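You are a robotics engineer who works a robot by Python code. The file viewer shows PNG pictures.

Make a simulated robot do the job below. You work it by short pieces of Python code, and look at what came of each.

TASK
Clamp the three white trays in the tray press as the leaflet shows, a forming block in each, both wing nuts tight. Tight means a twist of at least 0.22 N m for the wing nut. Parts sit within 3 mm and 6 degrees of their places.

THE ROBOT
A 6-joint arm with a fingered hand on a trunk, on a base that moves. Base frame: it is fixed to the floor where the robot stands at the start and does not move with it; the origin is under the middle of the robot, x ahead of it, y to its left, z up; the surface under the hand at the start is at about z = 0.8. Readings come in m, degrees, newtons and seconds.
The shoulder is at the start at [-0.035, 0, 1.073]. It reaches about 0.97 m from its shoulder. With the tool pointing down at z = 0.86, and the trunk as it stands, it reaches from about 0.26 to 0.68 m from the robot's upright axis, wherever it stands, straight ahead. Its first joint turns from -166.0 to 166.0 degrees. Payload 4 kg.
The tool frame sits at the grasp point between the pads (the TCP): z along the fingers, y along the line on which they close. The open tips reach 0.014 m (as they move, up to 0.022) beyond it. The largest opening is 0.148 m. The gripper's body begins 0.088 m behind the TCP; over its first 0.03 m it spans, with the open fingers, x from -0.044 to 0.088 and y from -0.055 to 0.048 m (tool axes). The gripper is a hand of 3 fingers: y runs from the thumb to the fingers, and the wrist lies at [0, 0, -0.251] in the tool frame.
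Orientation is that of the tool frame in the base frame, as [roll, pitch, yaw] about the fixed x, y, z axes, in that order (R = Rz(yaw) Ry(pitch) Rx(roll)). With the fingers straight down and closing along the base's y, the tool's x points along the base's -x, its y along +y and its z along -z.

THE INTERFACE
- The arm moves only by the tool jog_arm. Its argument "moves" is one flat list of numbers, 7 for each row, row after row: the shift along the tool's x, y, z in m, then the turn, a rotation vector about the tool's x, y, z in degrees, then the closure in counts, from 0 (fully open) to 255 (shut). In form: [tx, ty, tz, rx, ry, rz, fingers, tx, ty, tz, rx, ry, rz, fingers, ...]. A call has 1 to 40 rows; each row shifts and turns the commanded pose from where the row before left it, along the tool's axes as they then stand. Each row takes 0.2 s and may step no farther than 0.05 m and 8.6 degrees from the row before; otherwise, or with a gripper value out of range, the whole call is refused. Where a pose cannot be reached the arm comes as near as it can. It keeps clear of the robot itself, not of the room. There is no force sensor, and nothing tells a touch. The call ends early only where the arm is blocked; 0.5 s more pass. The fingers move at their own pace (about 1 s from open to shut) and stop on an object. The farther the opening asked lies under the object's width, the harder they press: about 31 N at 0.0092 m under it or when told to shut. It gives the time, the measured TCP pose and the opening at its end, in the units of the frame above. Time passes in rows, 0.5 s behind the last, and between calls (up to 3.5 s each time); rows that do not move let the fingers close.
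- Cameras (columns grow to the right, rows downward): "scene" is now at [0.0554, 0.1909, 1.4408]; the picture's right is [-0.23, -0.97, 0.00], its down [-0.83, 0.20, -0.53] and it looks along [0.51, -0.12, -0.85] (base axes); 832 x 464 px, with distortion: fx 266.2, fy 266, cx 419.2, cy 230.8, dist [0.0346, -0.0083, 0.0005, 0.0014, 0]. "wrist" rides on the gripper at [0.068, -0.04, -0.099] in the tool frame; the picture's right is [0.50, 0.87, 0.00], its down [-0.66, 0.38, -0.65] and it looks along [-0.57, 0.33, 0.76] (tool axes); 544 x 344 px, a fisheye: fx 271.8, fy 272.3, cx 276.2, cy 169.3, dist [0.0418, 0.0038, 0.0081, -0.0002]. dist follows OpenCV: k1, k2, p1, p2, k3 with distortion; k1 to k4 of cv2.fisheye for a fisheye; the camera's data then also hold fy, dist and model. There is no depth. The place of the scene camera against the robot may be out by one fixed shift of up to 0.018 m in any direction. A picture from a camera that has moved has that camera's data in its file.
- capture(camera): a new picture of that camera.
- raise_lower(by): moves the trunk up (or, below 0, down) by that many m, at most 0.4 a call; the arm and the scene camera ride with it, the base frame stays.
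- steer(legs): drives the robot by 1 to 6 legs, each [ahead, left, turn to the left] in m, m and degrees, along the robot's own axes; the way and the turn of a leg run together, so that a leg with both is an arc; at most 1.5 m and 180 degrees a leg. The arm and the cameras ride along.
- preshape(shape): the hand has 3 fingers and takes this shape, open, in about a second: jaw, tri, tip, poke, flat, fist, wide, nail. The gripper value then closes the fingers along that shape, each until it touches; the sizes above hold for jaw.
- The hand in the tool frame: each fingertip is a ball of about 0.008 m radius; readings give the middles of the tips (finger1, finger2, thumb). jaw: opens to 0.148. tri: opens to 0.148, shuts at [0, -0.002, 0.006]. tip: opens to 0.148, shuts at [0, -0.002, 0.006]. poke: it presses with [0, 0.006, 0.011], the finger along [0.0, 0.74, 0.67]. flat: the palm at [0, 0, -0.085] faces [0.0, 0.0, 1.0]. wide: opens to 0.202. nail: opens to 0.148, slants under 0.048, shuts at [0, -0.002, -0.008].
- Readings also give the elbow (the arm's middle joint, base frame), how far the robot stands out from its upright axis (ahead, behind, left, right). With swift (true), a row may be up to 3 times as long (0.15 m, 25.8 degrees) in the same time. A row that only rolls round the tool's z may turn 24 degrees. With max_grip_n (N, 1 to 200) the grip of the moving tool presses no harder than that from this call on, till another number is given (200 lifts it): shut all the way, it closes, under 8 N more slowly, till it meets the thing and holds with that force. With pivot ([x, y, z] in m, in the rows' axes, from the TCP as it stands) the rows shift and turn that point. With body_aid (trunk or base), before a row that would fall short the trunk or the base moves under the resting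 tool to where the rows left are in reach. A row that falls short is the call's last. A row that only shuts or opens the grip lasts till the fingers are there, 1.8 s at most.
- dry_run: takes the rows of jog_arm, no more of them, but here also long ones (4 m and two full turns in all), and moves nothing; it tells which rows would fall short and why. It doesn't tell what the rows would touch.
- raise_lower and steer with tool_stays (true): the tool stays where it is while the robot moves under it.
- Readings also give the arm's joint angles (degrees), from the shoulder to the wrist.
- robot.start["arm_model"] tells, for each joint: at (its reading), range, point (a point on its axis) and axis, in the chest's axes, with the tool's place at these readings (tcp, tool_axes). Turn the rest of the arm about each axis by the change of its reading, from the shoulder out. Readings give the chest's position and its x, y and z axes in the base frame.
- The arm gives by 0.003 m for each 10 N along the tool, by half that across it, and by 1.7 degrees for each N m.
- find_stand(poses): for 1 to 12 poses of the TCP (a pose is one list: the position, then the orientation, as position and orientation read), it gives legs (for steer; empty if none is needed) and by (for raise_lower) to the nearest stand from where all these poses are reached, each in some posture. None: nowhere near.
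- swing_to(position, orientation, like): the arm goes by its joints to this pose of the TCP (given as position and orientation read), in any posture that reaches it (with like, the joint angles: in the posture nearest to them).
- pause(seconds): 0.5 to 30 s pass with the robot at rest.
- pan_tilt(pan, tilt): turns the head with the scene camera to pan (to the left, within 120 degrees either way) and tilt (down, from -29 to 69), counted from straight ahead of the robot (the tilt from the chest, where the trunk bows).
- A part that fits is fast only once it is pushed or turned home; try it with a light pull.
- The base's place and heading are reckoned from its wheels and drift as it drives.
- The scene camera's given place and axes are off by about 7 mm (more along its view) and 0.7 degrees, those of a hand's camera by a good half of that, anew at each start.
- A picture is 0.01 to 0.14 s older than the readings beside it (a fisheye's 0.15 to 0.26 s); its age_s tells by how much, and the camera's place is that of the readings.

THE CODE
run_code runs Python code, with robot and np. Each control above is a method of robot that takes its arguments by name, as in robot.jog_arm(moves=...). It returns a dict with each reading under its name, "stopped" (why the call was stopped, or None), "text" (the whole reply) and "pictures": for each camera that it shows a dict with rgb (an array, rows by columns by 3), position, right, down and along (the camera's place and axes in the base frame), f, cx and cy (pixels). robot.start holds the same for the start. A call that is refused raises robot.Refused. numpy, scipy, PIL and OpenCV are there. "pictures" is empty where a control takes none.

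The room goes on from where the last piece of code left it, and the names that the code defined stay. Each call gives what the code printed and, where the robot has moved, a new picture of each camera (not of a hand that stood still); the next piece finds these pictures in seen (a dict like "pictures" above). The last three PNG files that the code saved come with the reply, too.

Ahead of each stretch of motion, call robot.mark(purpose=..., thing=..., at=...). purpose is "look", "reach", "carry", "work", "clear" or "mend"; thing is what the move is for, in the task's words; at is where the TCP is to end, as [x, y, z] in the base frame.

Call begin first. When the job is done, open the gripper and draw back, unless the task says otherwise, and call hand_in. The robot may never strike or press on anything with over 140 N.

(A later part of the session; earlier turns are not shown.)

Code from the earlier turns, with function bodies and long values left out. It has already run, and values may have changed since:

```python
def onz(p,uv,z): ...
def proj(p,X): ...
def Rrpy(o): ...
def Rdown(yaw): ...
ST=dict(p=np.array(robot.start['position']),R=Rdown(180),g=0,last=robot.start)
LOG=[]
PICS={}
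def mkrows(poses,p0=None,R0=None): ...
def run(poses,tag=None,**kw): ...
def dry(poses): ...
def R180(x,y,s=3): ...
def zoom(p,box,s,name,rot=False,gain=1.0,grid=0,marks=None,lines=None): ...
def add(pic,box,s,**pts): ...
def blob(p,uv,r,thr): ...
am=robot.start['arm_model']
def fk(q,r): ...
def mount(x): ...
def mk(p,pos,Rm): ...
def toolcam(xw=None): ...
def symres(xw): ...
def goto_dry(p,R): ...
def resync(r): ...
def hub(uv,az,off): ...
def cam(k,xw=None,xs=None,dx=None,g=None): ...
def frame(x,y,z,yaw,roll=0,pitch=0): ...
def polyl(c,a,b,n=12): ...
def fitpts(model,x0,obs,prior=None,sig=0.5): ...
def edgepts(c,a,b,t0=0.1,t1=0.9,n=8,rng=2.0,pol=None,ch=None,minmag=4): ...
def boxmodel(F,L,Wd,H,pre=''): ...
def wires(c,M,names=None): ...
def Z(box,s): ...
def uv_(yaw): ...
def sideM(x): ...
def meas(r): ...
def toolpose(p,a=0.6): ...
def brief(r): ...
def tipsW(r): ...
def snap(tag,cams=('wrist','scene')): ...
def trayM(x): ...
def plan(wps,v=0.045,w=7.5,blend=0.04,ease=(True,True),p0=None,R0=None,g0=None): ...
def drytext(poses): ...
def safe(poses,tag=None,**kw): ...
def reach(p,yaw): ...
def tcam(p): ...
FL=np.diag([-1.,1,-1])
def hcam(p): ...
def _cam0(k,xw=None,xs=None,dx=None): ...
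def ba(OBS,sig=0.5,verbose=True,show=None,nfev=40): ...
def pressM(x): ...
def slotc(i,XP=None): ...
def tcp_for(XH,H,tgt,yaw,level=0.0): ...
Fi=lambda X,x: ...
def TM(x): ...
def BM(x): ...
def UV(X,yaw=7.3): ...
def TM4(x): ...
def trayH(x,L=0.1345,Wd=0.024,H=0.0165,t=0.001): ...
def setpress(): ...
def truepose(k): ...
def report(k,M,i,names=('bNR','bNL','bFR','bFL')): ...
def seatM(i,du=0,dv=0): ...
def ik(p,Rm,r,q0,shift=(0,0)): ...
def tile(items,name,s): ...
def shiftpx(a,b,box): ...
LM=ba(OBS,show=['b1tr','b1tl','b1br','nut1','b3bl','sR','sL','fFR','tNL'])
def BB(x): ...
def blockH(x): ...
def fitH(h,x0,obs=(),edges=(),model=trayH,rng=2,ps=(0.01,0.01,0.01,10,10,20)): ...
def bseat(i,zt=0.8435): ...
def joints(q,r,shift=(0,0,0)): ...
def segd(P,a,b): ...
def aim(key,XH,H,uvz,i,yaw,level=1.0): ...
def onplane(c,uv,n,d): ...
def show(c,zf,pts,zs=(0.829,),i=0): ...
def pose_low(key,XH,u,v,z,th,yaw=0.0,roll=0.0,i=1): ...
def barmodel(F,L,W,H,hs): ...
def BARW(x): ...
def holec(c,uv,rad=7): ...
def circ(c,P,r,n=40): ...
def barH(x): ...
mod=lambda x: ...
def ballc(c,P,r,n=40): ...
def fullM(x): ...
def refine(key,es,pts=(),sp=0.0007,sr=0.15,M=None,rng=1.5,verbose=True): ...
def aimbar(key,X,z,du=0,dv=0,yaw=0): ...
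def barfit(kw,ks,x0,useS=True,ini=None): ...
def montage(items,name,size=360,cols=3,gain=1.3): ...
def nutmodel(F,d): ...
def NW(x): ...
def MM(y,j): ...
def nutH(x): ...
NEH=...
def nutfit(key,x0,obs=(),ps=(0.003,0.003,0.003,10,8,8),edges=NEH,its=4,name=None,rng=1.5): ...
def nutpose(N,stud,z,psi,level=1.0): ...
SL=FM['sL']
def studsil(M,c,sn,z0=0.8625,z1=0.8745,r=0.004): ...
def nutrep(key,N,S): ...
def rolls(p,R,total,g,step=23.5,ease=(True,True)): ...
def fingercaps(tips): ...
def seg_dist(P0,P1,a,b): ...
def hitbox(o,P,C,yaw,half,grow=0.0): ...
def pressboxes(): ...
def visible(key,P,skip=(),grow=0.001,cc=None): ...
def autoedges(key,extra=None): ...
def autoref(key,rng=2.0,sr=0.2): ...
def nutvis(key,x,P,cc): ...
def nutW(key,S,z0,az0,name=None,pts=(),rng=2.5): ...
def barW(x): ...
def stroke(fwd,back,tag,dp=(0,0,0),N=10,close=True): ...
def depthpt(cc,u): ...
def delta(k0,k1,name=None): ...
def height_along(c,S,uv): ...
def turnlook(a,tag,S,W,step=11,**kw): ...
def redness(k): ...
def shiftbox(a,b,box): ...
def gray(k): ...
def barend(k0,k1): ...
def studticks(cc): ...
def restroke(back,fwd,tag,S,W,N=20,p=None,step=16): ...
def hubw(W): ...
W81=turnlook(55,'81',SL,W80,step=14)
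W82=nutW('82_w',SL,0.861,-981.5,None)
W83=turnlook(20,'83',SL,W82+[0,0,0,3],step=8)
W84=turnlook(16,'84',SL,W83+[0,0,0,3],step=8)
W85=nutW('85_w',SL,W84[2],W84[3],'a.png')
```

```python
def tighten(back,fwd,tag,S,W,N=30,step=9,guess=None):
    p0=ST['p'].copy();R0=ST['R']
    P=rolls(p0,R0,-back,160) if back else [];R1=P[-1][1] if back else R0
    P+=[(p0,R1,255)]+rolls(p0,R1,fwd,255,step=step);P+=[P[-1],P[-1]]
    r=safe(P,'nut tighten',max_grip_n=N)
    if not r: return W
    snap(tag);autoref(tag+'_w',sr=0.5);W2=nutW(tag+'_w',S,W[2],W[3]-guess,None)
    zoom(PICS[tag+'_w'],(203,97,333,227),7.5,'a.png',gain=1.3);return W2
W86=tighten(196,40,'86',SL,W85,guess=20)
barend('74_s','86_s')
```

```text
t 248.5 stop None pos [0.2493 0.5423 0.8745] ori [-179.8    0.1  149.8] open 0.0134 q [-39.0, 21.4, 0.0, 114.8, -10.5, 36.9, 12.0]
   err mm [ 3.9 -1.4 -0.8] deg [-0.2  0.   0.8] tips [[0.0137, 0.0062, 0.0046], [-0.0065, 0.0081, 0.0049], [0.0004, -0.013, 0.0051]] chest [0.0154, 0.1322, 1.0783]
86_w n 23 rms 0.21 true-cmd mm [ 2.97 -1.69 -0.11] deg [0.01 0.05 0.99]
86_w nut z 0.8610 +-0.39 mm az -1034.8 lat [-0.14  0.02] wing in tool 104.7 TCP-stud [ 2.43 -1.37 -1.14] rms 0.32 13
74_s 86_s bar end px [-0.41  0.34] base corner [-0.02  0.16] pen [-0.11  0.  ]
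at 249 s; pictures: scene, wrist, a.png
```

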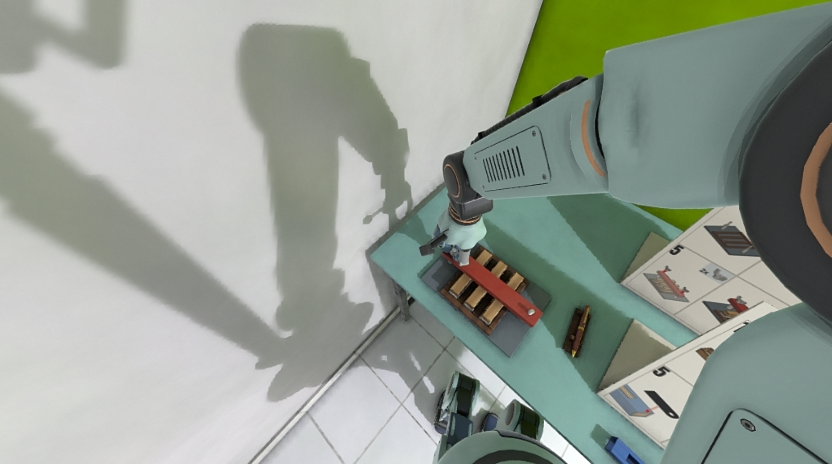

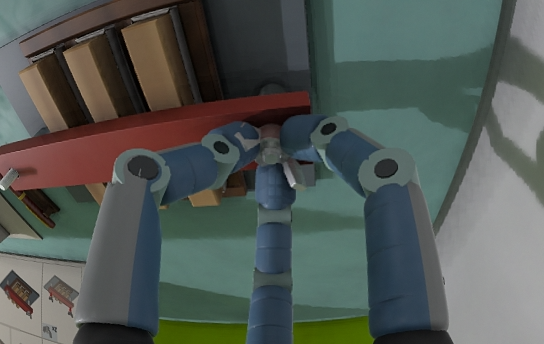

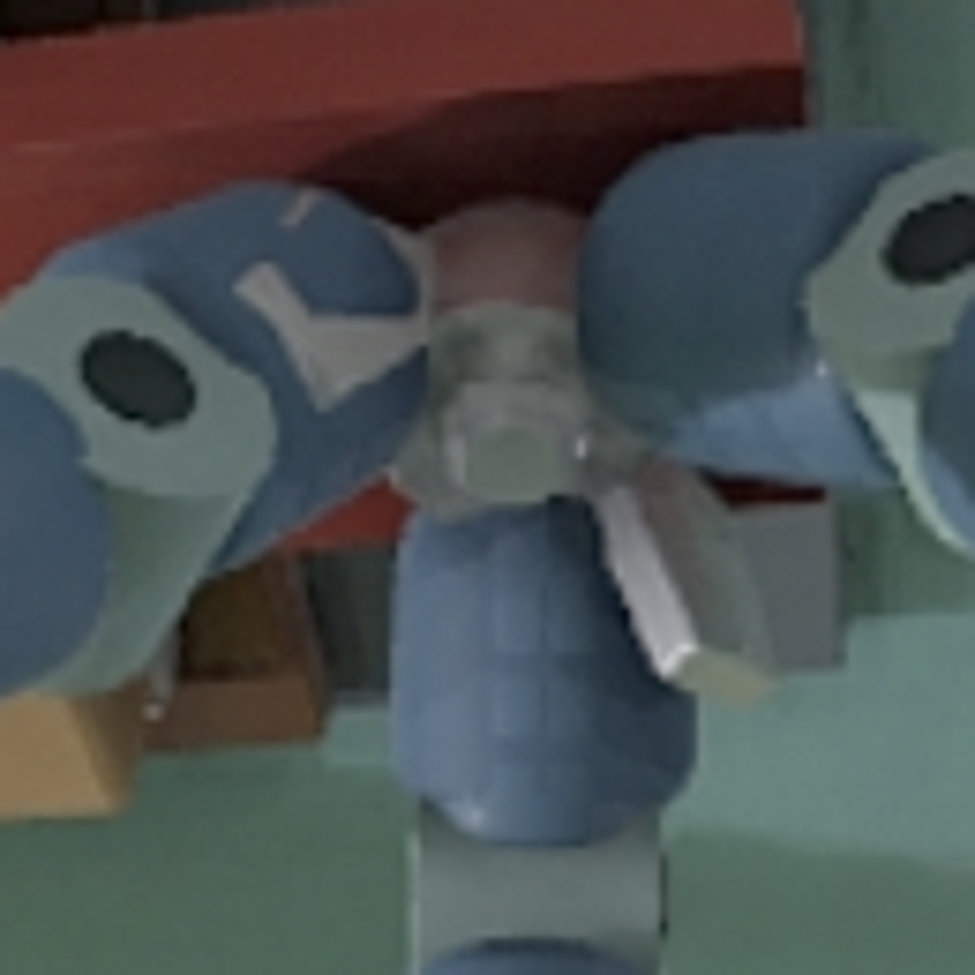

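```python
W87=turnlook(12,'87',SL,W86+[0,0,0,3],step=8)
zoom(PICS['87_w'],(203,97,333,227),7.5,'b.png',gain=1.3)
robot.mark(purpose='clear',thing='wing nut',at=[float(x) for x in ST['p']])
r=safe([(ST['p'],ST['R'],140)]*3,'open')
snap('88');autoref('88_w',sr=0.5);W88=nutW('88_w',SL,W87[2],W87[3],'a.png')
d=delta('87_w','88_w');barend('74_s','88_s');barend('56_s','88_s')
```

```text
t 249.7 stop None pos [0.246  0.5388 0.8745] ori [-179.8   -0.2  138. ] open 0.0128 q [-38.9, 21.1, 0.0, 115.5, -9.9, 36.4, 23.3]
   err mm [ 0.6 -5.  -0.8] deg [-0.   0.3  1. ] tips [[0.0131, 0.0106, 0.006], [-0.0046, -0.0078, 0.0007], [-0.0001, -0.01, 0.0032]] chest [0.0147, 0.1294, 1.0776]
87_w n 36 rms 0.36 true-cmd mm [ 0.26 -4.37 -0.21] deg [0.28 0.25 1.06]
87_w nut z 0.8622 +-0.33 mm az -1035.8 lat [-0.09  0.25] wing in tool 93.8 TCP-stud [-0.29 -4.06 -1.24] rms 0.46 14
t 251.7 stop None pos [0.2466 0.5427 0.8743] ori [-180.    -0.2  137.4] open 0.0678 q [-39.0, 21.2, 0.0, 115.0, -9.9, 36.6, 24.0]
   err mm [ 1.2 -1.1 -1. ] deg [0.1 0.1 0.4] tips [[0.0359, 0.022, 0.0062], [-0.0362, 0.02, 0.0057], [0.0001, -0.0419, 0.0064]] chest [0.0133, 0.1318, 1.0775]
88_w n 35 rms 0.36 true-cmd mm [ 0.37 -0.76  0.42] deg [0.26 0.14 0.41]
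88_w nut z 0.8618 +-0.33 mm az -1033.6 lat [-0.25  0.01] wing in tool 91.0 TCP-stud [-0.17 -0.44 -0.61] rms 0.42 45
87_w -> 88_w shift mm [0.4  3.58 1.03] turn deg [ 0.184  0.06  -0.739] median res 2.18 1500
74_s 88_s bar end px [-0.26  0.41] base corner [ 0.01 -0.11] pen [ 0.03 -0.06]
56_s 88_s bar end px [ 0.14 -0.02] base corner [-0.   -0.15] pen [-0.   -0.03]
at 252 s; pictures: scene, wrist, b.png, a.png
```

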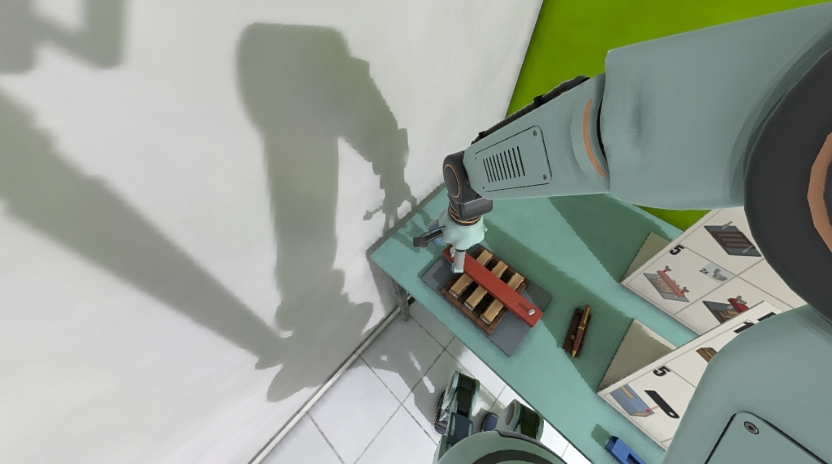

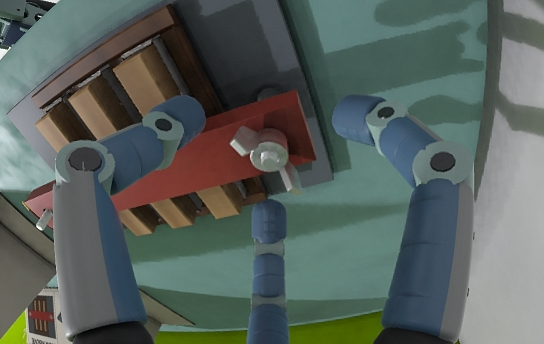

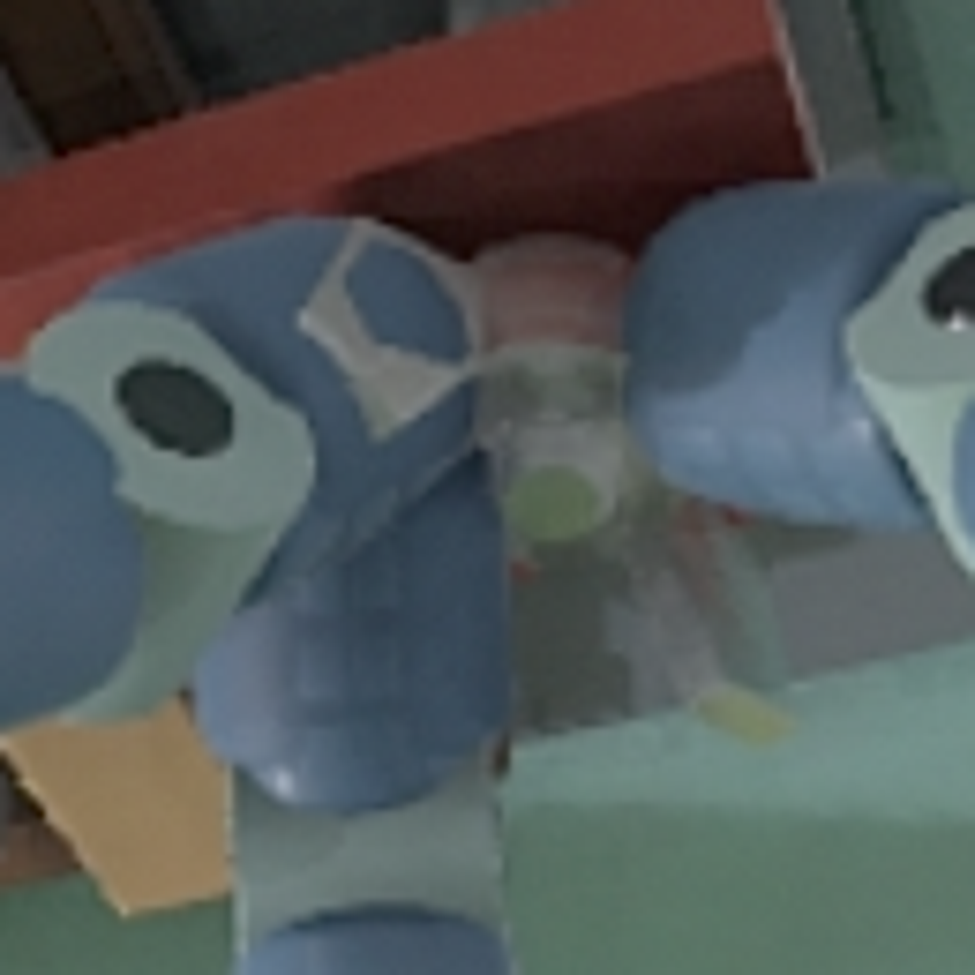

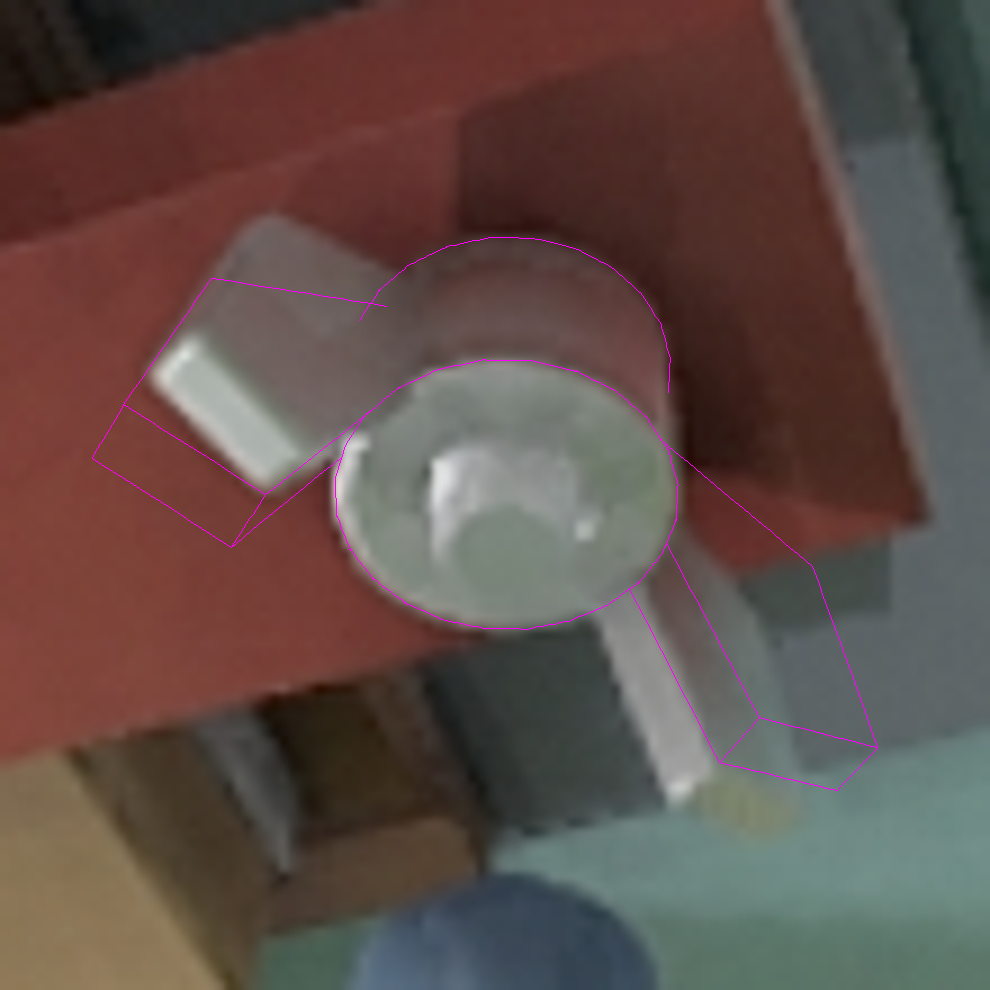

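```python
W88=nutW('88_w',SL,0.8618,-1050,'b.png')
print(LM['nut2'])
P2=np.array(LM['nut2'])
for k in PICS:
    try:
        cc=cam(k);u=proj(cc,P2);dv=P2-np.array(cc['position'])
        H,Wd=PICS[k]['rgb'].shape[:2]
        if 10<u[0]<Wd-10 and 10<u[1]<H-10 and dv@np.array(cc['along'])>0 and np.linalg.norm(dv)<0.62: print(k,PICS[k].get('grp'),np.round(u),np.round(np.linalg.norm(dv),3),np.round(cc['position'],3))
    except Exception as e: print(k,e)
```

```text
88_w nut z 0.8621 +-0.31 mm az -1048.6 lat [-0.46 -0.01] wing in tool 106.0 TCP-stud [-0.17 -0.44 -0.61] rms 0.35 56
[ 0.5916 -0.2338  0.8135]
2_w 0 [131.  94.] 0.533 [0.43  0.044 1.239]
3_w 0 [321. 199.] 0.501 [ 0.246 -0.374  1.148]
4_w 1 [321. 198.] 0.501 [ 0.246 -0.374  1.148]
5_w 1 [192. 257.] 0.417 [ 0.246 -0.354  1.014]
6_w 1 [171. 323.] 0.397 [ 0.224 -0.344  0.913]
7_w 1 [259. 298.] 0.396 [ 0.273 -0.418  0.961]
8_w 1 [279. 318.] 0.4 [ 0.274 -0.444  0.935]
9_w 1 [272. 328.] 0.389 [ 0.274 -0.432  0.918]
10_w 1 [287. 166.] 0.538 [ 0.276 -0.382  1.224]
11_w 2 [208.  63.] 0.445 [ 0.42  -0.259  1.224]
16_w 2 [173. 248.] 0.276 [ 0.658 -0.465  0.95 ]
17_w 2 [165. 277.] 0.262 [ 0.658 -0.465  0.918]
22_w 2 [280. 250.] 0.306 [ 0.387 -0.395  0.975]
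23_w 2 [280. 298.] 0.279 [ 0.387 -0.393  0.918]
49_w 3 [526. 299.] 0.616 [0.596 0.373 0.914]
50_w 3 [526. 299.] 0.616 [0.596 0.374 0.912]
51_w 3 [526. 300.] 0.615 [0.596 0.373 0.913]
52_w 3 [522. 290.] 0.619 [0.596 0.373 0.932]
at 252 s; pictures: b.png
```

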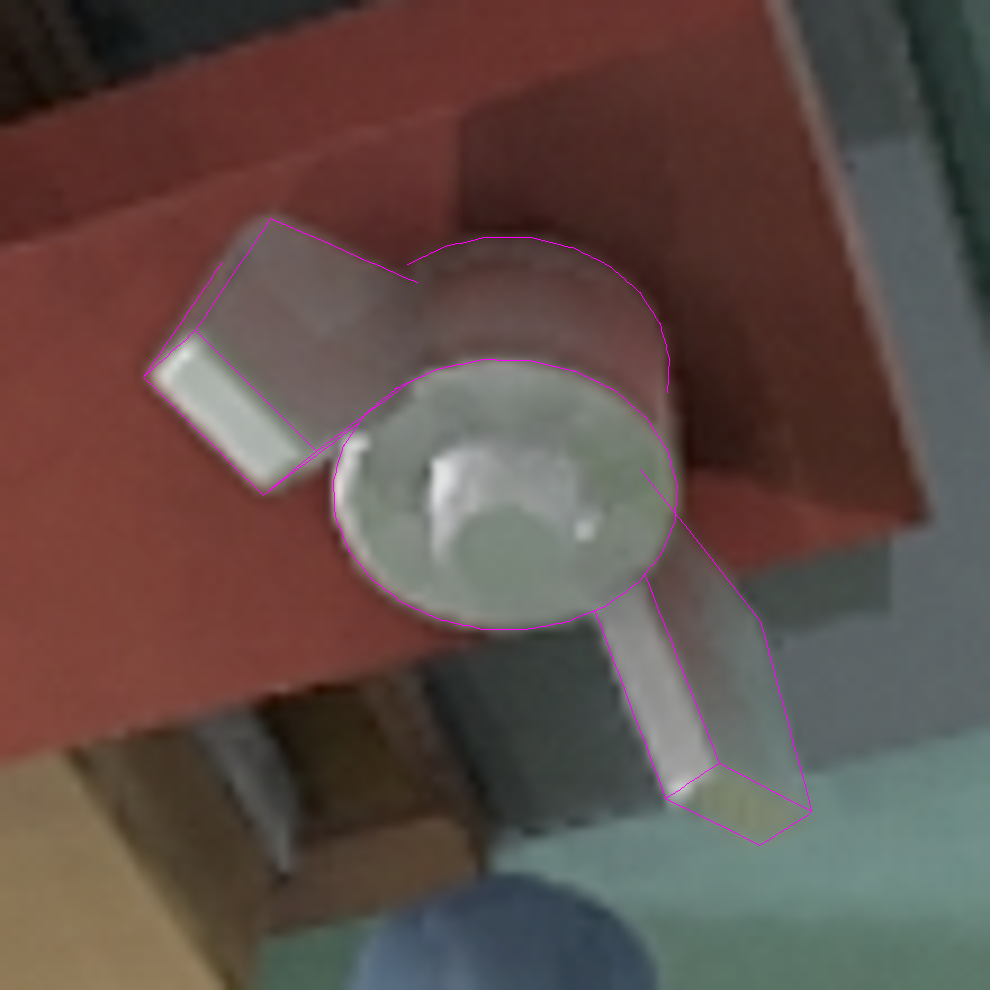

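```python
b=montage([(k,P2,h) for k,h in [('5_w',20),('6_w',20),('11_w',20),('16_w',28),('17_w',28),('22_w',28),('23_w',28),('9_w',20),('3_w',18)]],'a.png',size=400,cols=3,gain=1.3)
print(b)
zoom(cam('11_w'),(0,0,544,344),2,'b.png',marks=[proj(cam('11_w'),P2)])
print({k:np.round(v,3) for k,v in LM.items()})
```

```text
[(172, 237, 212, 277), (150, 303, 190, 343), (187, 42, 227, 82), (145, 219, 201, 275), (137, 249, 193, 305), (252, 221, 308, 277), (252, 270, 308, 326), (251, 308, 291, 348), (302, 181, 338, 217)]
{'hF': array([0.631, 0.359, 0.818]), 'hN': array([0.434, 0.321, 0.818]), 'nut1': array([0.436, 0.42 , 0.813]), 'sR': array([0.269, 0.345, 0.876]), 'sL': array([0.246, 0.543, 0.876]), 'band': array([0.345, 0.253, 0.819]), 'l2BL': array([0.509, 0.249, 0.805]), 'pFR': array([0.357, 0.331, 0.811]), 'pNR': array([0.189, 0.311, 0.811]), 'pFL': array([0.327, 0.579, 0.811]), 'pNL': array([0.159, 0.558, 0.811]), 'b1tr': array([0.482, 0.385, 0.832]), 'b1tl': array([0.478, 0.404, 0.833]), 'b1br': array([0.482, 0.385, 0.803]), 'l2TL': array([0.656, 0.266, 1.068]), 'l1BL': array([0.268, 0.164, 0.805]), 'l1TL': array([0.419, 0.183, 1.064]), 'l2TR': array([ 0.705, -0.153,  1.067]), 'l1BR': array([ 0.319, -0.253,  0.805]), 'tFR': array([ 0.842, -0.447,  0.803]), 'ph1': array([ 0.347, -0.228,  0.862]), 'ph2': array([ 0.327, -0.078,  0.859]), 'tabh': array([ 0.465, -0.362,  0.847]), 'brN': array([ 0.439, -0.43 ,  0.818]), 't2N': array([ 0.427, -0.37 ,  0.818]), 'l2BR': array([ 0.556, -0.17 ,  0.805]), 'pn': array([ 0.583, -0.137,  0.862]), 'st1': array([ 0.509, -0.23 ,  0.804]), 'nut2': array([ 0.592, -0.234,  0.813]), 't1FR': array([ 0.395, -0.303,  0.818]), 't1FL': array([ 0.392, -0.279,  0.818]), 't2FR': array([ 0.56 , -0.353,  0.818]), 't2FL': array([ 0.557, -0.33 ,  0.818]),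 'liFR': array([ 0.549, -0.302,  0.811]), 'liFL': array([ 0.546, -0.281,  0.811]), 'liNL': array([ 0.418, -0.301,  0.81 ]), 'cuA': array([ 0.739, -0.253,  0.844]), 'cuB': array([ 0.711, -0.214,  0.844]), 'cuC': array([ 0.757, -0.179,  0.844]), 'cuD': array([ 0.789, -0.217,  0.844]), 'b3bl': array([ 0.641, -0.252,  0.803]), 't3FL': array([ 0.61 , -0.297,  0.818]), 'sbNR': array([ 0.283, -0.388,  0.803]), 'stNL': array([ 0.283, -0.372,  0.826]), 'stNR': array([ 0.284, -0.387,  0.827]), 'brbN': array([ 0.438, -0.43 ,  0.803]), 't2NL': array([ 0.424, -0.346,  0.818]), 'fFR': array([0.345, 0.387, 0.821]), 'svR': array([0.269, 0.345, 0.845]), 'fNL': array([0.17 , 0.502, 0.821]), 'tNL': array([0.106, 0.693, 0.803]), 'svL': array([0.246, 0.543, 0.845]), 'fFL': array([0.329, 0.522, 0.821]), 'barNR': array([0.417, 0.3  , 0.818]), 'barbNR': array([0.417, 0.301, 0.803]), 'barbNL': array([0.41 , 0.335, 0.803]), 't3a': array([ 0.61 , -0.433,  0.818]), 't3b': array([ 0.586, -0.301,  0.818]), 't3c': array([ 0.634, -0.429,  0.818])}
at 252 s; pictures: a.png, b.png
```

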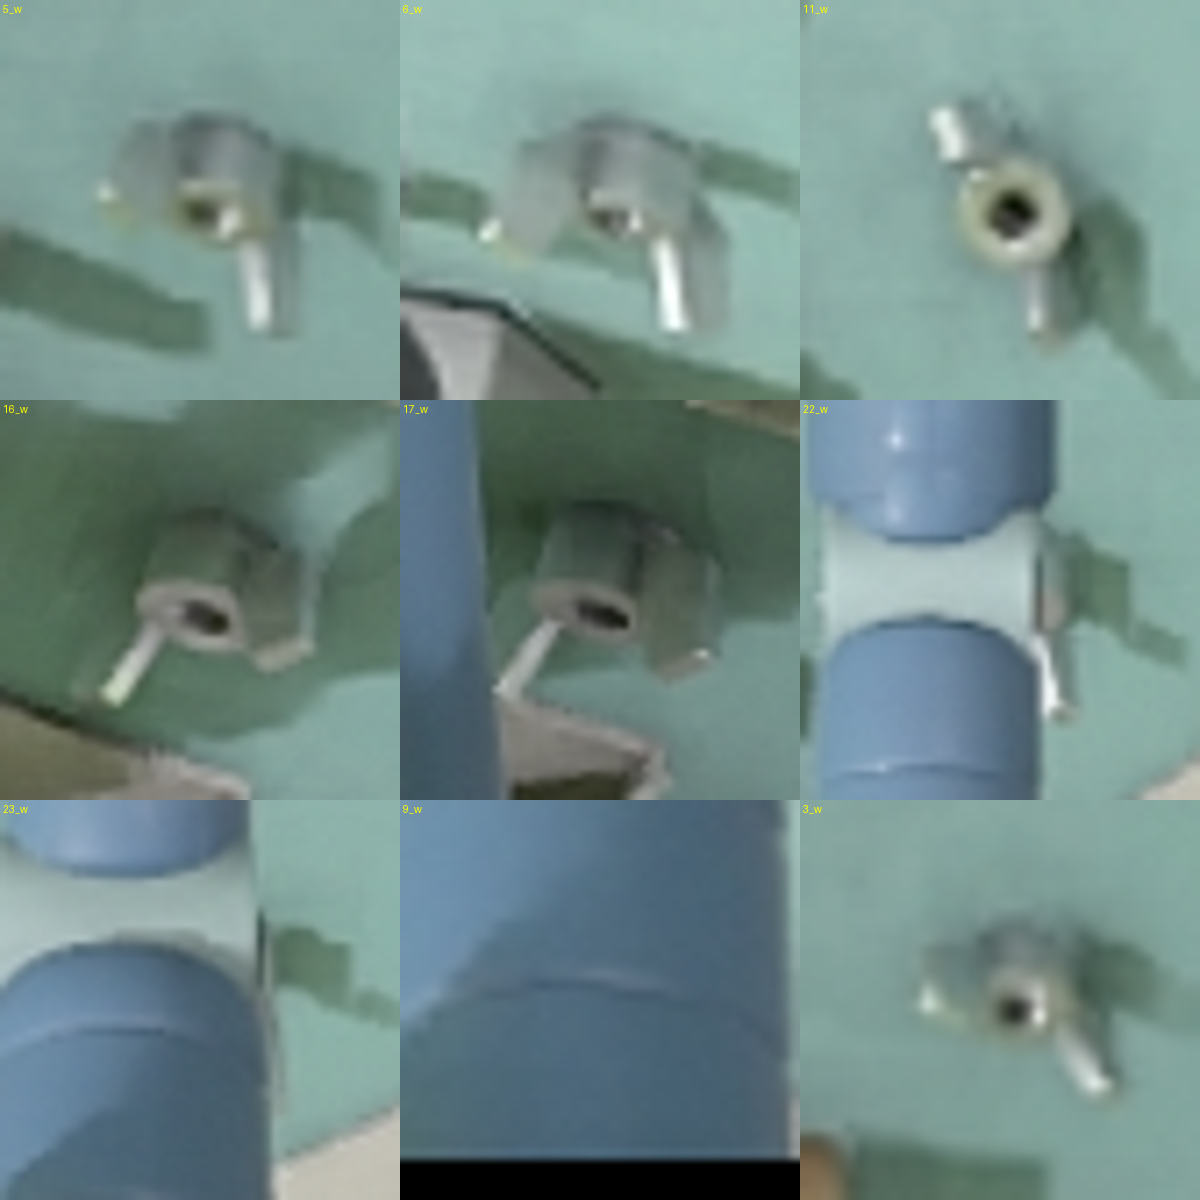

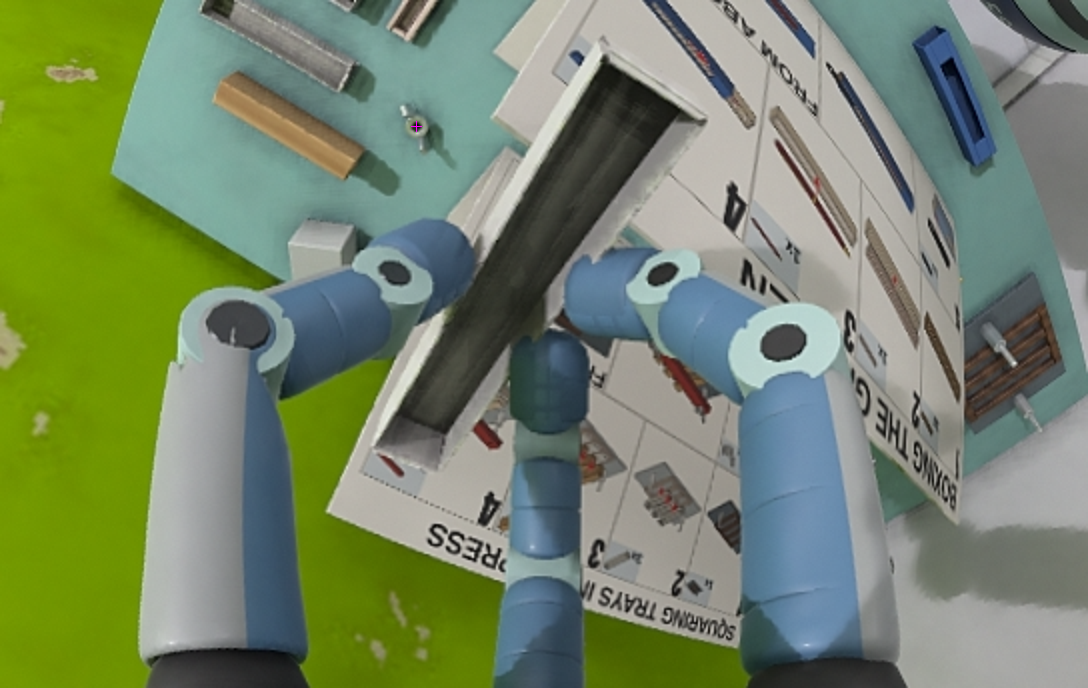

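```python
def px(i,x,y): 
    bx=b[i];s=400/(bx[2]-bx[0]);return ((x-400*(i%3))/s+bx[0]-0.5,(y-400*(i//3))/s+bx[1]-0.5)
for k,i,A,B in [('11_w',2,(947,130),(1045,340)),('16_w',3,(283,655),(108,693)),('3_w',8,(938,1005),(1100,1085)),('5_w',0,(115,205),(270,325))]:
    a=onz(cam(k),px(i,*A),0.8233);c=onz(cam(k),px(i,*B),0.8233);print(k,np.round((a+c)/2,4),np.round(np.linalg.norm(a-c),4),np.round(np.degrees(np.arctan2(*(c-a)[1::-1])),1))
for t,r in LOG[-40:]: print(t,r['clock'],r['position'],r['orientation'],r['joint angles'] if 'joint angles' in r else [k for k in r])
```

```text
(p, uv, z)
11_w [ 0.5924 -0.2336  0.8233] 0.0371 64.7
16_w [ 0.5909 -0.2334  0.8233] 0.0325 65.1
3_w [ 0.59   -0.2344  0.8233] 0.0352 65.1
5_w [ 0.592  -0.2337  0.8233] 0.0369 63.2
bar down 143.3 [0.5322, 0.3228, 0.8164] [179.9, 0.0, 10.8] [4.7, 33.7, 0.0, 99.5, 1.2, 37.2, 98.4]
bar touch 144.1 [0.5318, 0.3237, 0.8149] [179.8, 0.0, 10.8] [4.7, 33.8, 0.0, 99.4, 1.0, 37.2, 98.6]
bar close 146.7 [0.5319, 0.3235, 0.8146] [180.0, 0.0, 10.8] [4.8, 33.8, 0.0, 99.4, 1.3, 37.1, 98.2]
lift bar 148.0 [0.5331, 0.3231, 0.8327] [179.8, 0.0, 10.8] [4.8, 31.7, 0.0, 99.5, 1.0, 39.1, 98.5]
carry bar 152.6 [0.2664, 0.4466, 0.9016] [-179.7, 0.2, 96.8] [-29.8, 9.5, 0.0, 127.8, -8.3, 34.7, 54.1]
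bar over 153.9 [0.2658, 0.4443, 0.8924] [179.8, -1.6, 96.4] [-28.9, 9.7, 0.0, 129.6, -7.2, 31.2, 53.0]
bar on 155.6 [0.2672, 0.444, 0.8851] [179.9, -1.5, 96.0] [-28.8, 11.0, 0.0, 129.7, -7.6, 29.8, 53.8]
bar down 157.2 [0.2656, 0.4435, 0.8611] [179.0, -3.4, 96.1] [-28.1, 13.4, 0.0, 132.1, -7.7, 23.0, 53.2]
bar clear 159.2 [0.2662, 0.4423, 0.8905] [179.0, -3.4, 96.2] [-28.4, 9.1, 0.0, 131.4, -6.5, 27.9, 52.3]
to nut1 163.1 [0.4348, 0.4188, 0.8578] [-179.7, 0.0, -126.9] [-10.4, 24.7, 0.0, 108.7, -3.3, 37.2, -105.5]
nut1 down 164.4 [0.4335, 0.4182, 0.8163] [-179.9, -0.2, -127.4] [-10.4, 29.5, 0.0, 109.1, -3.7, 32.0, -104.4]
nut1 grip 166.7 [0.4335, 0.4181, 0.8162] [-179.8, -0.1, -127.4] [-10.5, 29.5, 0.0, 109.1, -3.9, 31.9, -104.2]
carry nut1 170.4 [0.2488, 0.5442, 0.9075] [179.9, 0.2, -43.8] [-39.4, 18.1, 0.0, 113.5, -9.1, 41.4, -155.5]
nut1 on 172.1 [0.2468, 0.543, 0.885] [179.9, 0.2, -43.9] [-39.2, 20.3, 0.0, 114.4, -9.7, 38.3, -154.9]
nut1 on 172.8 [0.2461, 0.5443, 0.8804] [179.9, 0.2, -43.9] [-39.3, 20.7, 0.0, 114.4, -9.8, 37.8, -154.6]
nut1 on 173.8 [0.2473, 0.5429, 0.878] [180.0, 0.2, -43.9] [-39.1, 21.1, 0.0, 114.6, -9.9, 37.2, -154.7]
nut1 turn1 177.2 [0.2463, 0.545, 0.877] [-179.8, 0.0, -2.2] [-39.2, 21.1, 0.0, 114.9, -10.1, 36.7, 163.8]
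nut1 back1 181.7 [0.2444, 0.5444, 0.8747] [179.8, -0.1, -57.7] [-39.2, 21.4, 0.0, 114.9, -10.2, 36.9, -140.5]
nut1 stroke2 190.7 [0.2441, 0.5447, 0.8746] [179.9, -0.2, -59.7] [-39.3, 21.4, 0.0, 115.0, -10.4, 36.6, -138.1]
nut1 stroke3 199.8 [0.2457, 0.5435, 0.8743] [179.9, -0.1, -60.8] [-39.2, 21.4, 0.0, 115.0, -10.2, 36.6, -137.4]
nut1 stroke4a 203.7 [0.2442, 0.5423, 0.8748] [179.8, 0.1, -91.4] [-39.2, 21.2, 0.0, 115.2, -9.9, 36.5, -106.9]
nut1 tighten 205.7 [0.2443, 0.5445, 0.8734] [-179.9, 0.2, -117.0] [-39.5, 21.4, 0.0, 115.2, -10.6, 36.3, -80.6]
nut1 open 207.2 [0.2443, 0.5441, 0.8726] [-180.0, 0.1, -117.0] [-39.4, 21.3, 0.0, 115.2, -10.6, 36.4, -80.7]
nut1 tighten2 211.9 [0.2473, 0.5434, 0.8739] [179.9, 0.3, 165.5] [-39.3, 21.3, 0.0, 115.1, -10.8, 36.4, -3.2]
nut1 tighten3 213.4 [0.2458, 0.5427, 0.8736] [-179.9, 0.1, 135.4] [-39.1, 21.3, 0.0, 115.0, -10.3, 36.7, 26.5]
nut turn 215.1 [0.2466, 0.5422, 0.8736] [-179.8, 0.1, 90.2] [-39.0, 21.3, 0.0, 115.2, -10.0, 36.6, 71.2]
nut turn 216.8 [0.2444, 0.5428, 0.8739] [179.8, 0.3, 42.4] [-39.3, 21.4, 0.0, 115.0, -10.4, 36.9, 119.6]
nut turn 218.6 [0.2432, 0.5433, 0.8737] [179.7, 0.1, -5.9] [-39.3, 21.3, 0.0, 115.2, -10.3, 36.6, 167.9]
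nut stroke 225.2 [0.2458, 0.5419, 0.8731] [-179.8, 0.2, 114.1] [-39.3, 21.4, 0.0, 115.0, -10.5, 36.7, 48.0]
nut turn 226.7 [0.2454, 0.5421, 0.8748] [-179.9, 0.1, 54.1] [-39.2, 21.3, 0.0, 115.1, -10.1, 36.6, 107.7]
nut turn 228.2 [0.2455, 0.5442, 0.8739] [-179.9, 0.0, -6.4] [-39.3, 21.3, 0.0, 115.1, -10.3, 36.3, 168.2]
nut stroke 235.3 [0.2448, 0.5407, 0.8759] [-179.9, 0.0, 104.2] [-39.1, 21.3, 0.0, 115.2, -10.1, 36.6, 57.5]
nut turn 236.7 [0.2448, 0.5417, 0.875] [180.0, 0.2, 49.2] [-39.2, 21.2, 0.0, 115.3, -10.3, 36.5, 112.6]
nut turn 238.0 [0.244, 0.5407, 0.8732] [179.9, 0.0, 29.2] [-39.4, 21.2, 0.0, 115.4, -10.5, 36.3, 133.1]
nut turn 239.3 [0.2425, 0.5419, 0.8745] [179.8, 0.2, 9.4] [-39.3, 21.3, 0.0, 115.2, -10.2, 36.7, 152.5]
nut turn 240.5 [0.2418, 0.543, 0.8736] [179.8, 0.3, -6.6] [-39.4, 21.3, 0.0, 115.2, -10.0, 36.7, 168.3]
open 242.4 [0.2455, 0.5441, 0.8746] [179.9, 0.2, -6.8] [-39.2, 21.3, 0.0, 114.9, -10.1, 36.8, 168.4]
nut tighten 248.5 [0.2491, 0.5419, 0.8742] [-179.8, 0.1, 149.8] [-39.0, 21.4, 0.0, 114.8, -10.5, 36.9, 12.0]
nut turn 249.7 [0.2454, 0.5399, 0.8751] [-179.8, -0.2, 138.0] [-38.9, 21.1, 0.0, 115.5, -9.9, 36.4, 23.3]
open 251.7 [0.2471, 0.5423, 0.8739] [-180.0, -0.1, 137.4] [-39.0, 21.2, 0.0, 115.0, -9.9, 36.6, 24.0]
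at 252 s; pictures: none, as the robot has not moved
```

```python
print(NEH); print(FL)
N2=np.array([0.5917,-0.2336])
def quad(a,b,c,d,n=40,m=28):
    s=np.linspace(0,1,n)[:,None,None];t=np.linspace(0,1,m)[None,:,None];return ((a*(1-s)+b*s)*(1-t)+(d*(1-s)+c*s)*t).reshape(-1,3)
l1TR=np.array([0.47,-0.235,1.067]);st1L=LM['st1']+(LM['l1BL']-LM['l1BR'])
OB={'L1':quad(LM['l1BL'],LM['l1BR'],l1TR,LM['l1TL']),'L1s':quad(st1L,LM['st1'],l1TR,LM['l1TL']),'L2':quad(LM['l2BL'],LM['l2BR'],LM['l2TR'],LM['l2TL']),
    'cube':quad(LM['cuA'],LM['cuB'],LM['cuC'],LM['cuD'],8,8),'tab':np.array([LM['tabh']+[dx,dy,0] for dx in(-.02,0,.02,.04) for dy in(-.02,0,.02)])}
def segd(P,a,b):
    t=np.clip((P-a)@(b-a)/((b-a)@(b-a)+1e-12),0,1);return np.linalg.norm(P-a-t[:,None]*(b-a),axis=1).min()
def clear(P,tips,r=None):
    r=r or ST['last'];q=list(r['joint angles']);best={}
    for i,(p,Rm,g) in enumerate(P):
        qq,e=ik(p,Rm,r,q);q=[qq[0],qq[1],0,qq[2],qq[3],qq[4],qq[5]];J=joints(q,r);T=lambda v:p+Rm.apply(v)
        caps={'body':[(T([0,0,-0.13]),T([0,0,-0.251]),0.05),(T([0,0,-0.09]),T([0,0,-0.13]),0.048)],'cam':[(T([0.068,-0.04,-0.105]),T([0.035,-0.02,-0.19]),0.024)],'fing':[(T(a),T(b_),r_) for a,b_,r_ in fingercaps(tips)],'fore':[(J[3],T([0,0,-0.251]),0.055)]}
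        for n,cs in caps.items():
            for o,Pt in OB.items():
                d=min(segd(Pt,a,b_)-r_ for a,b_,r_ in cs)
                if d<best.get((n,o),(9,))[0]: best[(n,o)]=(round(d,3),i)
    print({k:v for k,v in best.items() if v[0]<0.06},'last q',qq,e)
p0=ST['p'].copy();R2=Rdown(185)
wps=[(p0+[0.003,-0.006,0.045],None,140,0.035),((0.375,0.225,1.125),Rdown(160),140),((0.47,-0.05,1.135),Rdown(175),140),((0.592,-0.265,1.11),R2,140),((0.596,-0.25,0.95),R2,140),((N2[0],N2[1],0.862),R2,140,0.03)]
PL=plan(wps,v=0.048,blend=0.06);print(len(PL));print(drytext(PL))
clear(PL+[(np.r_[N2,0.8146],R2,140)],np.array(ST['last']['fingertips']))
```

```text
['ct30', 'ct45', 'ct60', 'ct75', 'ct90', 'ct105', 'ct120', 'ct210', 'ct225', 'ct240', 'ct255', 'ct315', 'ct330', 'cb210', 'cb225', 'cb240', 'Brtoti', 'Bltoti', 'Btox', 'Brloto', 'Brrblo', 'Artirt', 'Altirt', 'Altoti', 'Artoti', 'Atox']
[[-1.  0.  0.]
 [ 0.  1.  0.]
 [ 0.  0. -1.]]
28
would fall short: row 22 (row 22: the arm is stretched; short by 0.012 m and 0.0 degrees; another posture of the arm reaches the last pose; with body_aid the robot looks for a place from which the rows are in reach)
fingertips at the last pose, as now bent (base frame): [[0.557, -0.215, 0.856], [0.629, -0.209, 0.856], [0.599, -0.275, 0.856]]
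{('body', 'L1s'): (np.float64(0.049), 28), ('body', 'L2'): (np.float64(0.024), 28), ('cam', 'L1s'): (np.float64(0.035), 28), ('fing', 'L1'): (np.float64(0.046), 10), ('fing', 'L1s'): (np.float64(0.019), 28), ('fing', 'L2'): (np.float64(0.025), 27), ('fing', 'cube'): (np.float64(0.055), 28), ('fore', 'L1'): (np.float64(0.009), 28), ('fore', 'L1s'): (np.float64(0.009), 28)} last q [  59.   58.   57.   10.   60. -134.] 0.0
at 252 s; pictures: scene, wrist
```

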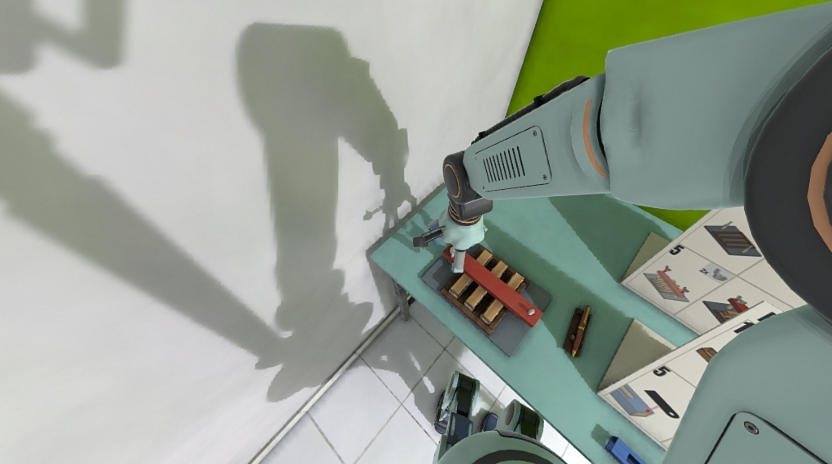

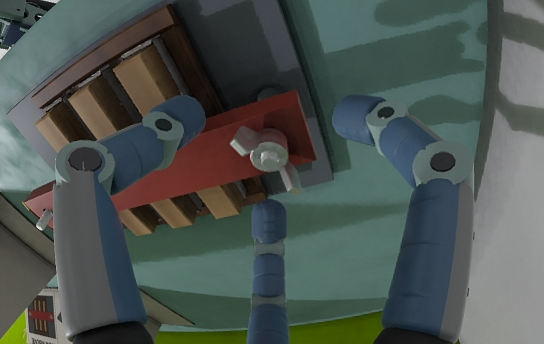

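```python
for t,r in LOG[:-40]: print(t,r['clock'],r['position'],r['orientation'],r['joint angles'],r['robot x, y, heading'],r['chest position'])
r=ST['last'];q=[59,58,0,57,10,60,-134];J=joints(q,r);print(np.round(J,3));print(am)
```

```text
look1 3.5 [0.5097, 0.0399, 1.1399] [-180.0, -0.2, 145.1] [-4.7, 16.4, 0.0, 70.6, -0.8, 83.4, -50.4] [-0.0022, -0.0014, 0.1] [-0.065, 0.0001, 1.0786]
toTray1 6.6 [0.3299, -0.3604, 1.0501] [-179.9, 0.0, 159.9] [48.3, 16.1, 0.0, 90.6, 7.8, 66.9, -120.9] [-0.0022, -0.0014, 0.1] [-0.0651, 0.0002, 1.0786]
aboveT1 12.3 [0.3132, -0.3005, 0.9147] [179.8, -0.3, -171.0] [49.8, 13.4, 0.0, 121.7, 11.5, 39.5, -157.4] [0.0702, 0.0004, 0.1] [0.0095, -0.0004, 1.0777]
touchT1 14.2 [0.2921, -0.2936, 0.8153] [-179.8, 0.0, -171.5] [49.4, 24.6, 0.0, 127.8, 19.2, 22.3, -165.3] [0.0702, 0.0004, 0.1] [0.0095, -0.0003, 1.0778]
overT1 16.1 [0.3444, -0.3716, 0.8638] [179.8, 0.1, -175.9] [51.7, 27.6, 0.0, 108.5, 12.7, 38.7, -155.4] [0.0702, 0.0004, 0.1] [0.0094, -0.0004, 1.0777]
roll 18.4 [0.3465, -0.3977, 0.8368] [179.8, 0.2, -176.7] [53.1, 32.9, 0.0, 104.2, 13.1, 37.8, -156.4] [0.0702, 0.0004, 0.1] [0.0096, -0.0004, 1.0777]
gripT1 21.9 [0.347, -0.3853, 0.8205] [179.8, 0.2, -176.8] [52.0, 33.7, 0.0, 106.3, 13.9, 34.8, -156.3] [0.0702, 0.0004, 0.1] [0.0096, -0.0004, 1.0777]
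liftT1 24.4 [0.3552, -0.3517, 1.1249] [-180.0, 0.0, 171.9] [53.5, 7.8, 0.0, 90.7, 8.0, 75.8, -137.0] [0.0702, 0.0003, 0.1] [0.0095, -0.0005, 1.0777]
carryT1b 30.1 [0.2338, 0.4393, 0.9841] [180.0, 0.1, -171.9] [-45.1, 16.8, 0.0, 100.8, -8.3, 55.8, -23.9] [0.0758, 0.0018, 24.7] [0.0157, -0.0266, 1.0781]
hoverT1 32.1 [0.2434, 0.4958, 0.8435] [-179.9, -0.1, -172.4] [-44.5, 36.1, 0.0, 93.5, -9.8, 43.9, -21.6] [0.0759, 0.0018, 24.7] [0.0157, -0.0265, 1.0781]
insT1 33.1 [0.2421, 0.4952, 0.8351] [-179.9, 0.0, -172.4] [-44.4, 37.1, 0.0, 93.7, -10.0, 42.7, -21.3] [0.0758, 0.0018, 24.7] [0.0157, -0.0267, 1.0781]
relT1 35.7 [0.2418, 0.4941, 0.8954] [-179.9, 0.0, -172.3] [-45.2, 31.2, 0.0, 92.9, -9.1, 49.4, -22.1] [0.0758, 0.0018, 24.7] [0.0156, -0.0267, 1.0781]
toT3 43.3 [0.6064, -0.3984, 0.8501] [-179.9, -0.4, -79.6] [59.8, 58.1, 0.0, 51.2, 9.0, 65.8, 131.4] [0.0758, 0.0018, 24.7] [0.0157, -0.0266, 1.0781]
gripT3 46.6 [0.6064, -0.3993, 0.8195] [-179.9, -0.4, -79.6] [59.4, 60.5, 0.0, 51.6, 9.2, 62.9, 131.2] [0.0758, 0.0018, 24.7] [0.0157, -0.0265, 1.0781]
hoverT3 53.8 [0.2905, 0.4452, 0.8505] [179.9, 0.0, 6.9] [-37.7, 31.7, 0.0, 99.6, -9.1, 41.5, 152.1] [0.0758, 0.0018, 24.7] [0.0157, -0.0265, 1.0781]
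hoverT3b 54.8 [0.2928, 0.4454, 0.8408] [179.8, 0.0, 8.8] [-37.3, 32.8, 0.0, 99.5, -9.2, 40.5, 150.1] [0.0758, 0.0018, 24.7] [0.0157, -0.0265, 1.0781]
insT3 56.1 [0.2932, 0.4441, 0.8347] [179.9, -0.1, 8.8] [-37.3, 33.5, 0.0, 99.6, -9.4, 39.5, 150.3] [0.0758, 0.0018, 24.7] [0.0156, -0.0266, 1.0781]
relT3 58.8 [0.2927, 0.4428, 0.8923] [179.9, 0.0, 8.8] [-37.9, 27.7, 0.0, 98.8, -8.4, 46.2, 149.4] [0.0759, 0.0018, 24.7] [0.0157, -0.0266, 1.0781]
toT2 64.7 [0.4521, -0.3464, 0.8759] [-180.0, 0.2, -173.0] [65.1, 33.2, 0.0, 98.2, 12.6, 45.1, -145.9] [0.0759, 0.0018, 24.7] [0.0157, -0.0266, 1.0781]
gripT2 68.2 [0.4532, -0.3453, 0.8199] [-180.0, 0.2, -173.0] [64.1, 38.9, 0.0, 99.0, 14.2, 38.6, -147.1] [0.0759, 0.0018, 24.7] [0.0157, -0.0265, 1.0781]
hoverT2 75.8 [0.2238, 0.4084, 0.8514] [-180.0, 0.2, -173.1] [-43.0, 25.5, 0.0, 113.3, -11.9, 34.5, -19.7] [0.0758, 0.0018, 24.7] [0.0157, -0.0265, 1.0781]
insT2 77.7 [0.2234, 0.4091, 0.8341] [180.0, 1.3, -173.0] [-43.3, 27.5, 0.0, 113.9, -14.9, 31.8, -16.7] [0.0759, 0.0018, 24.7] [0.0157, -0.0265, 1.0781]
relT2 80.7 [0.2235, 0.407, 0.9014] [180.0, 1.3, -173.0] [-44.3, 19.5, 0.0, 112.7, -12.2, 40.7, -19.1] [0.0759, 0.0018, 24.7] [0.0157, -0.0265, 1.0781]
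toB1 83.3 [0.5229, 0.41, 0.8656] [-180.0, 0.1, -172.5] [-17.2, 44.6, 0.0, 67.3, -3.4, 58.8, -54.0] [0.0758, 0.0018, 24.7] [0.0157, -0.0265, 1.0781]
gripB1 86.5 [0.5209, 0.41, 0.8331] [180.0, 0.1, -173.3] [-17.1, 47.0, 0.0, 68.3, -3.5, 55.3, -53.1] [0.0759, 0.0018, 24.7] [0.0157, -0.0265, 1.0781]
hoverB1 90.0 [0.2409, 0.4087, 0.8625] [-179.8, 0.1, -173.8] [-41.2, 24.9, 0.0, 111.4, -11.0, 36.9, -21.8] [0.0758, 0.0018, 24.7] [0.0157, -0.0265, 1.0781]
lowB1 91.3 [0.2459, 0.4095, 0.8508] [-179.9, 0.2, -174.3] [-40.5, 26.4, 0.0, 111.1, -11.3, 35.6, -21.6] [0.0758, 0.0018, 24.7] [0.0156, -0.0265, 1.0781]
seatB1 92.4 [0.245, 0.41, 0.8436] [-179.9, 0.3, -174.3] [-40.6, 27.3, 0.0, 111.1, -11.6, 34.7, -21.1] [0.0759, 0.0018, 24.7] [0.0155, -0.0267, 1.0782]
relB1 94.4 [0.2454, 0.4104, 0.9172] [-179.9, 0.2, -174.3] [-41.5, 19.5, 0.0, 109.1, -9.5, 44.4, -23.0] [0.0759, 0.0018, 24.7] [0.0157, -0.0265, 1.0781]
to b3 100.4 [0.6662, -0.3095, 0.8675] [-179.8, 0.2, 99.2] [51.0, 57.5, 0.0, 47.1, 7.8, 69.4, -37.8] [0.0759, 0.0018, 24.7] [0.0158, -0.0266, 1.0781]
grip b3 103.2 [0.6662, -0.3103, 0.8326] [-179.9, 0.3, 99.3] [50.6, 59.8, 0.0, 48.2, 8.0, 65.9, -37.9] [0.0759, 0.0018, 24.7] [0.0157, -0.0265, 1.0781]
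carry b3 110.0 [0.2559, 0.4383, 0.8674] [179.6, 0.1, 7.4] [-41.1, 28.0, 0.0, 104.0, -9.7, 41.3, 155.6] [0.0758, 0.0018, 24.7] [0.0157, -0.0264, 1.0781]
b3 rim 110.9 [0.256, 0.4388, 0.86] [-175.1, -0.2, 7.3] [-39.5, 26.8, 0.0, 108.1, -6.6, 33.7, 151.8] [0.0758, 0.0018, 24.7] [0.0158, -0.0266, 1.0781]
b3 in 112.7 [0.2557, 0.4374, 0.8415] [-175.2, -0.1, 7.3] [-39.3, 28.7, 0.0, 108.6, -7.0, 31.4, 152.0] [0.0759, 0.0018, 24.7] [0.0157, -0.0265, 1.0781]
b3 clear 115.4 [0.29, 0.4387, 0.9421] [179.9, 0.1, 25.1] [-38.3, 22.5, 0.0, 97.9, -7.6, 52.3, 132.2] [0.0758, 0.0018, 24.7] [0.0156, -0.0264, 1.0781]
to b2 122.3 [0.6888, 0.4329, 0.867] [-179.6, 0.1, 97.2] [0.8, 61.2, 0.0, 32.2, 0.1, 77.2, 16.6] [0.0746, 0.1582, 24.7] [0.0143, 0.1326, 1.0767]
grip b2 125.1 [0.6968, 0.4331, 0.8309] [-179.7, 0.1, 97.2] [1.0, 66.1, 0.0, 28.1, 0.1, 76.3, 16.5] [0.0746, 0.1582, 24.7] [0.0142, 0.1325, 1.0767]
carry b2 129.2 [0.2527, 0.4781, 0.8686] [179.7, 0.1, 7.6] [-34.0, 16.3, 0.0, 125.3, -10.8, 31.1, 150.1] [0.0746, 0.1582, 24.7] [0.0139, 0.1318, 1.0775]
b2 level 131.0 [0.2537, 0.4787, 0.8597] [178.3, 10.4, 5.8] [-29.3, 21.0, 0.0, 118.8, 2.9, 39.9, 135.9] [0.0746, 0.1582, 24.7] [0.014, 0.1319, 1.0775]
b2 in 132.7 [0.2564, 0.48, 0.8464] [176.9, 17.6, 4.7] [-26.5, 26.0, 0.0, 113.7, 8.7, 46.5, 129.4] [0.0746, 0.1582, 24.7] [0.0138, 0.1318, 1.0775]
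b2 clear 135.0 [0.267, 0.4797, 0.9016] [177.0, 17.6, 4.7] [-25.9, 20.3, 0.0, 111.2, 7.7, 54.5, 130.4] [0.0746, 0.1582, 24.7] [0.0139, 0.132, 1.0775]
to bar 137.4 [0.5341, 0.3317, 0.8636] [179.9, 0.2, 10.8] [4.0, 29.1, 0.0, 98.2, 0.9, 43.1, 99.4] [0.0746, 0.1582, 24.7] [0.0138, 0.1319, 1.0775]
grip bar 140.0 [0.5315, 0.3297, 0.817] [180.0, -0.1, 11.3] [4.0, 33.7, 0.0, 99.0, 1.1, 37.5, 98.7] [0.0746, 0.1582, 24.7] [0.0138, 0.1319, 1.0775]
lift bar 141.5 [0.5341, 0.3309, 0.8327] [179.9, -0.1, 11.3] [4.0, 32.1, 0.0, 98.9, 0.9, 39.3, 98.9] [0.0746, 0.1582, 24.7] [0.0138, 0.1319, 1.0775]
[[ 0.015  0.132  0.907]
 [ 0.04   0.144  1.072]
 [ 0.127  0.094  1.123]
 [ 0.342 -0.035  1.207]
 [ 0.436 -0.102  1.185]
 [ 0.595 -0.229  1.068]
 [ 0.596 -0.229  0.998]]
{'at': [-37.08, -7.19, 0.0, 113.16, -6.37, 66.38, -50.75], 'range': [[-164.0, 164.0], [-84.0, 118.0], [0.0, 0.0], [2.0, 147.0], [-164.0, 164.0], [-115.0, 115.0], [-172.0, 172.0]], 'point': [[0.03, 0.0, -0.1675], [0.03, 0.0, 0.0], [0.0188, -0.0085, 0.1114], [0.0227, -0.0055, 0.3762], [0.1159, 0.0649, 0.3823], [0.2961, 0.2011, 0.3176], [0.3079, 0.2011, 0.2487]], 'axis': [[0.0, 0.0, -1.0], [-0.6029, 0.7978, 0.0], [0.0, 0.0, 0.0], [-0.6029, 0.7978, 0.0], [0.767, 0.5796, -0.2752], [-0.6236, 0.7744, -0.1067], [0.1687, 0.0, -0.9857]], 'slides': [False, False, False, False, False, False, False], 'tcp': [0.3384, 0.2011, 0.0706], 'tool_axes': [[-0.9857, 0.0, -0.1687], [0.0, 1.0, 0.0], [0.1687, 0.0, -0.9857]]}
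at 252 s; pictures: none, as the robot has not moved
```

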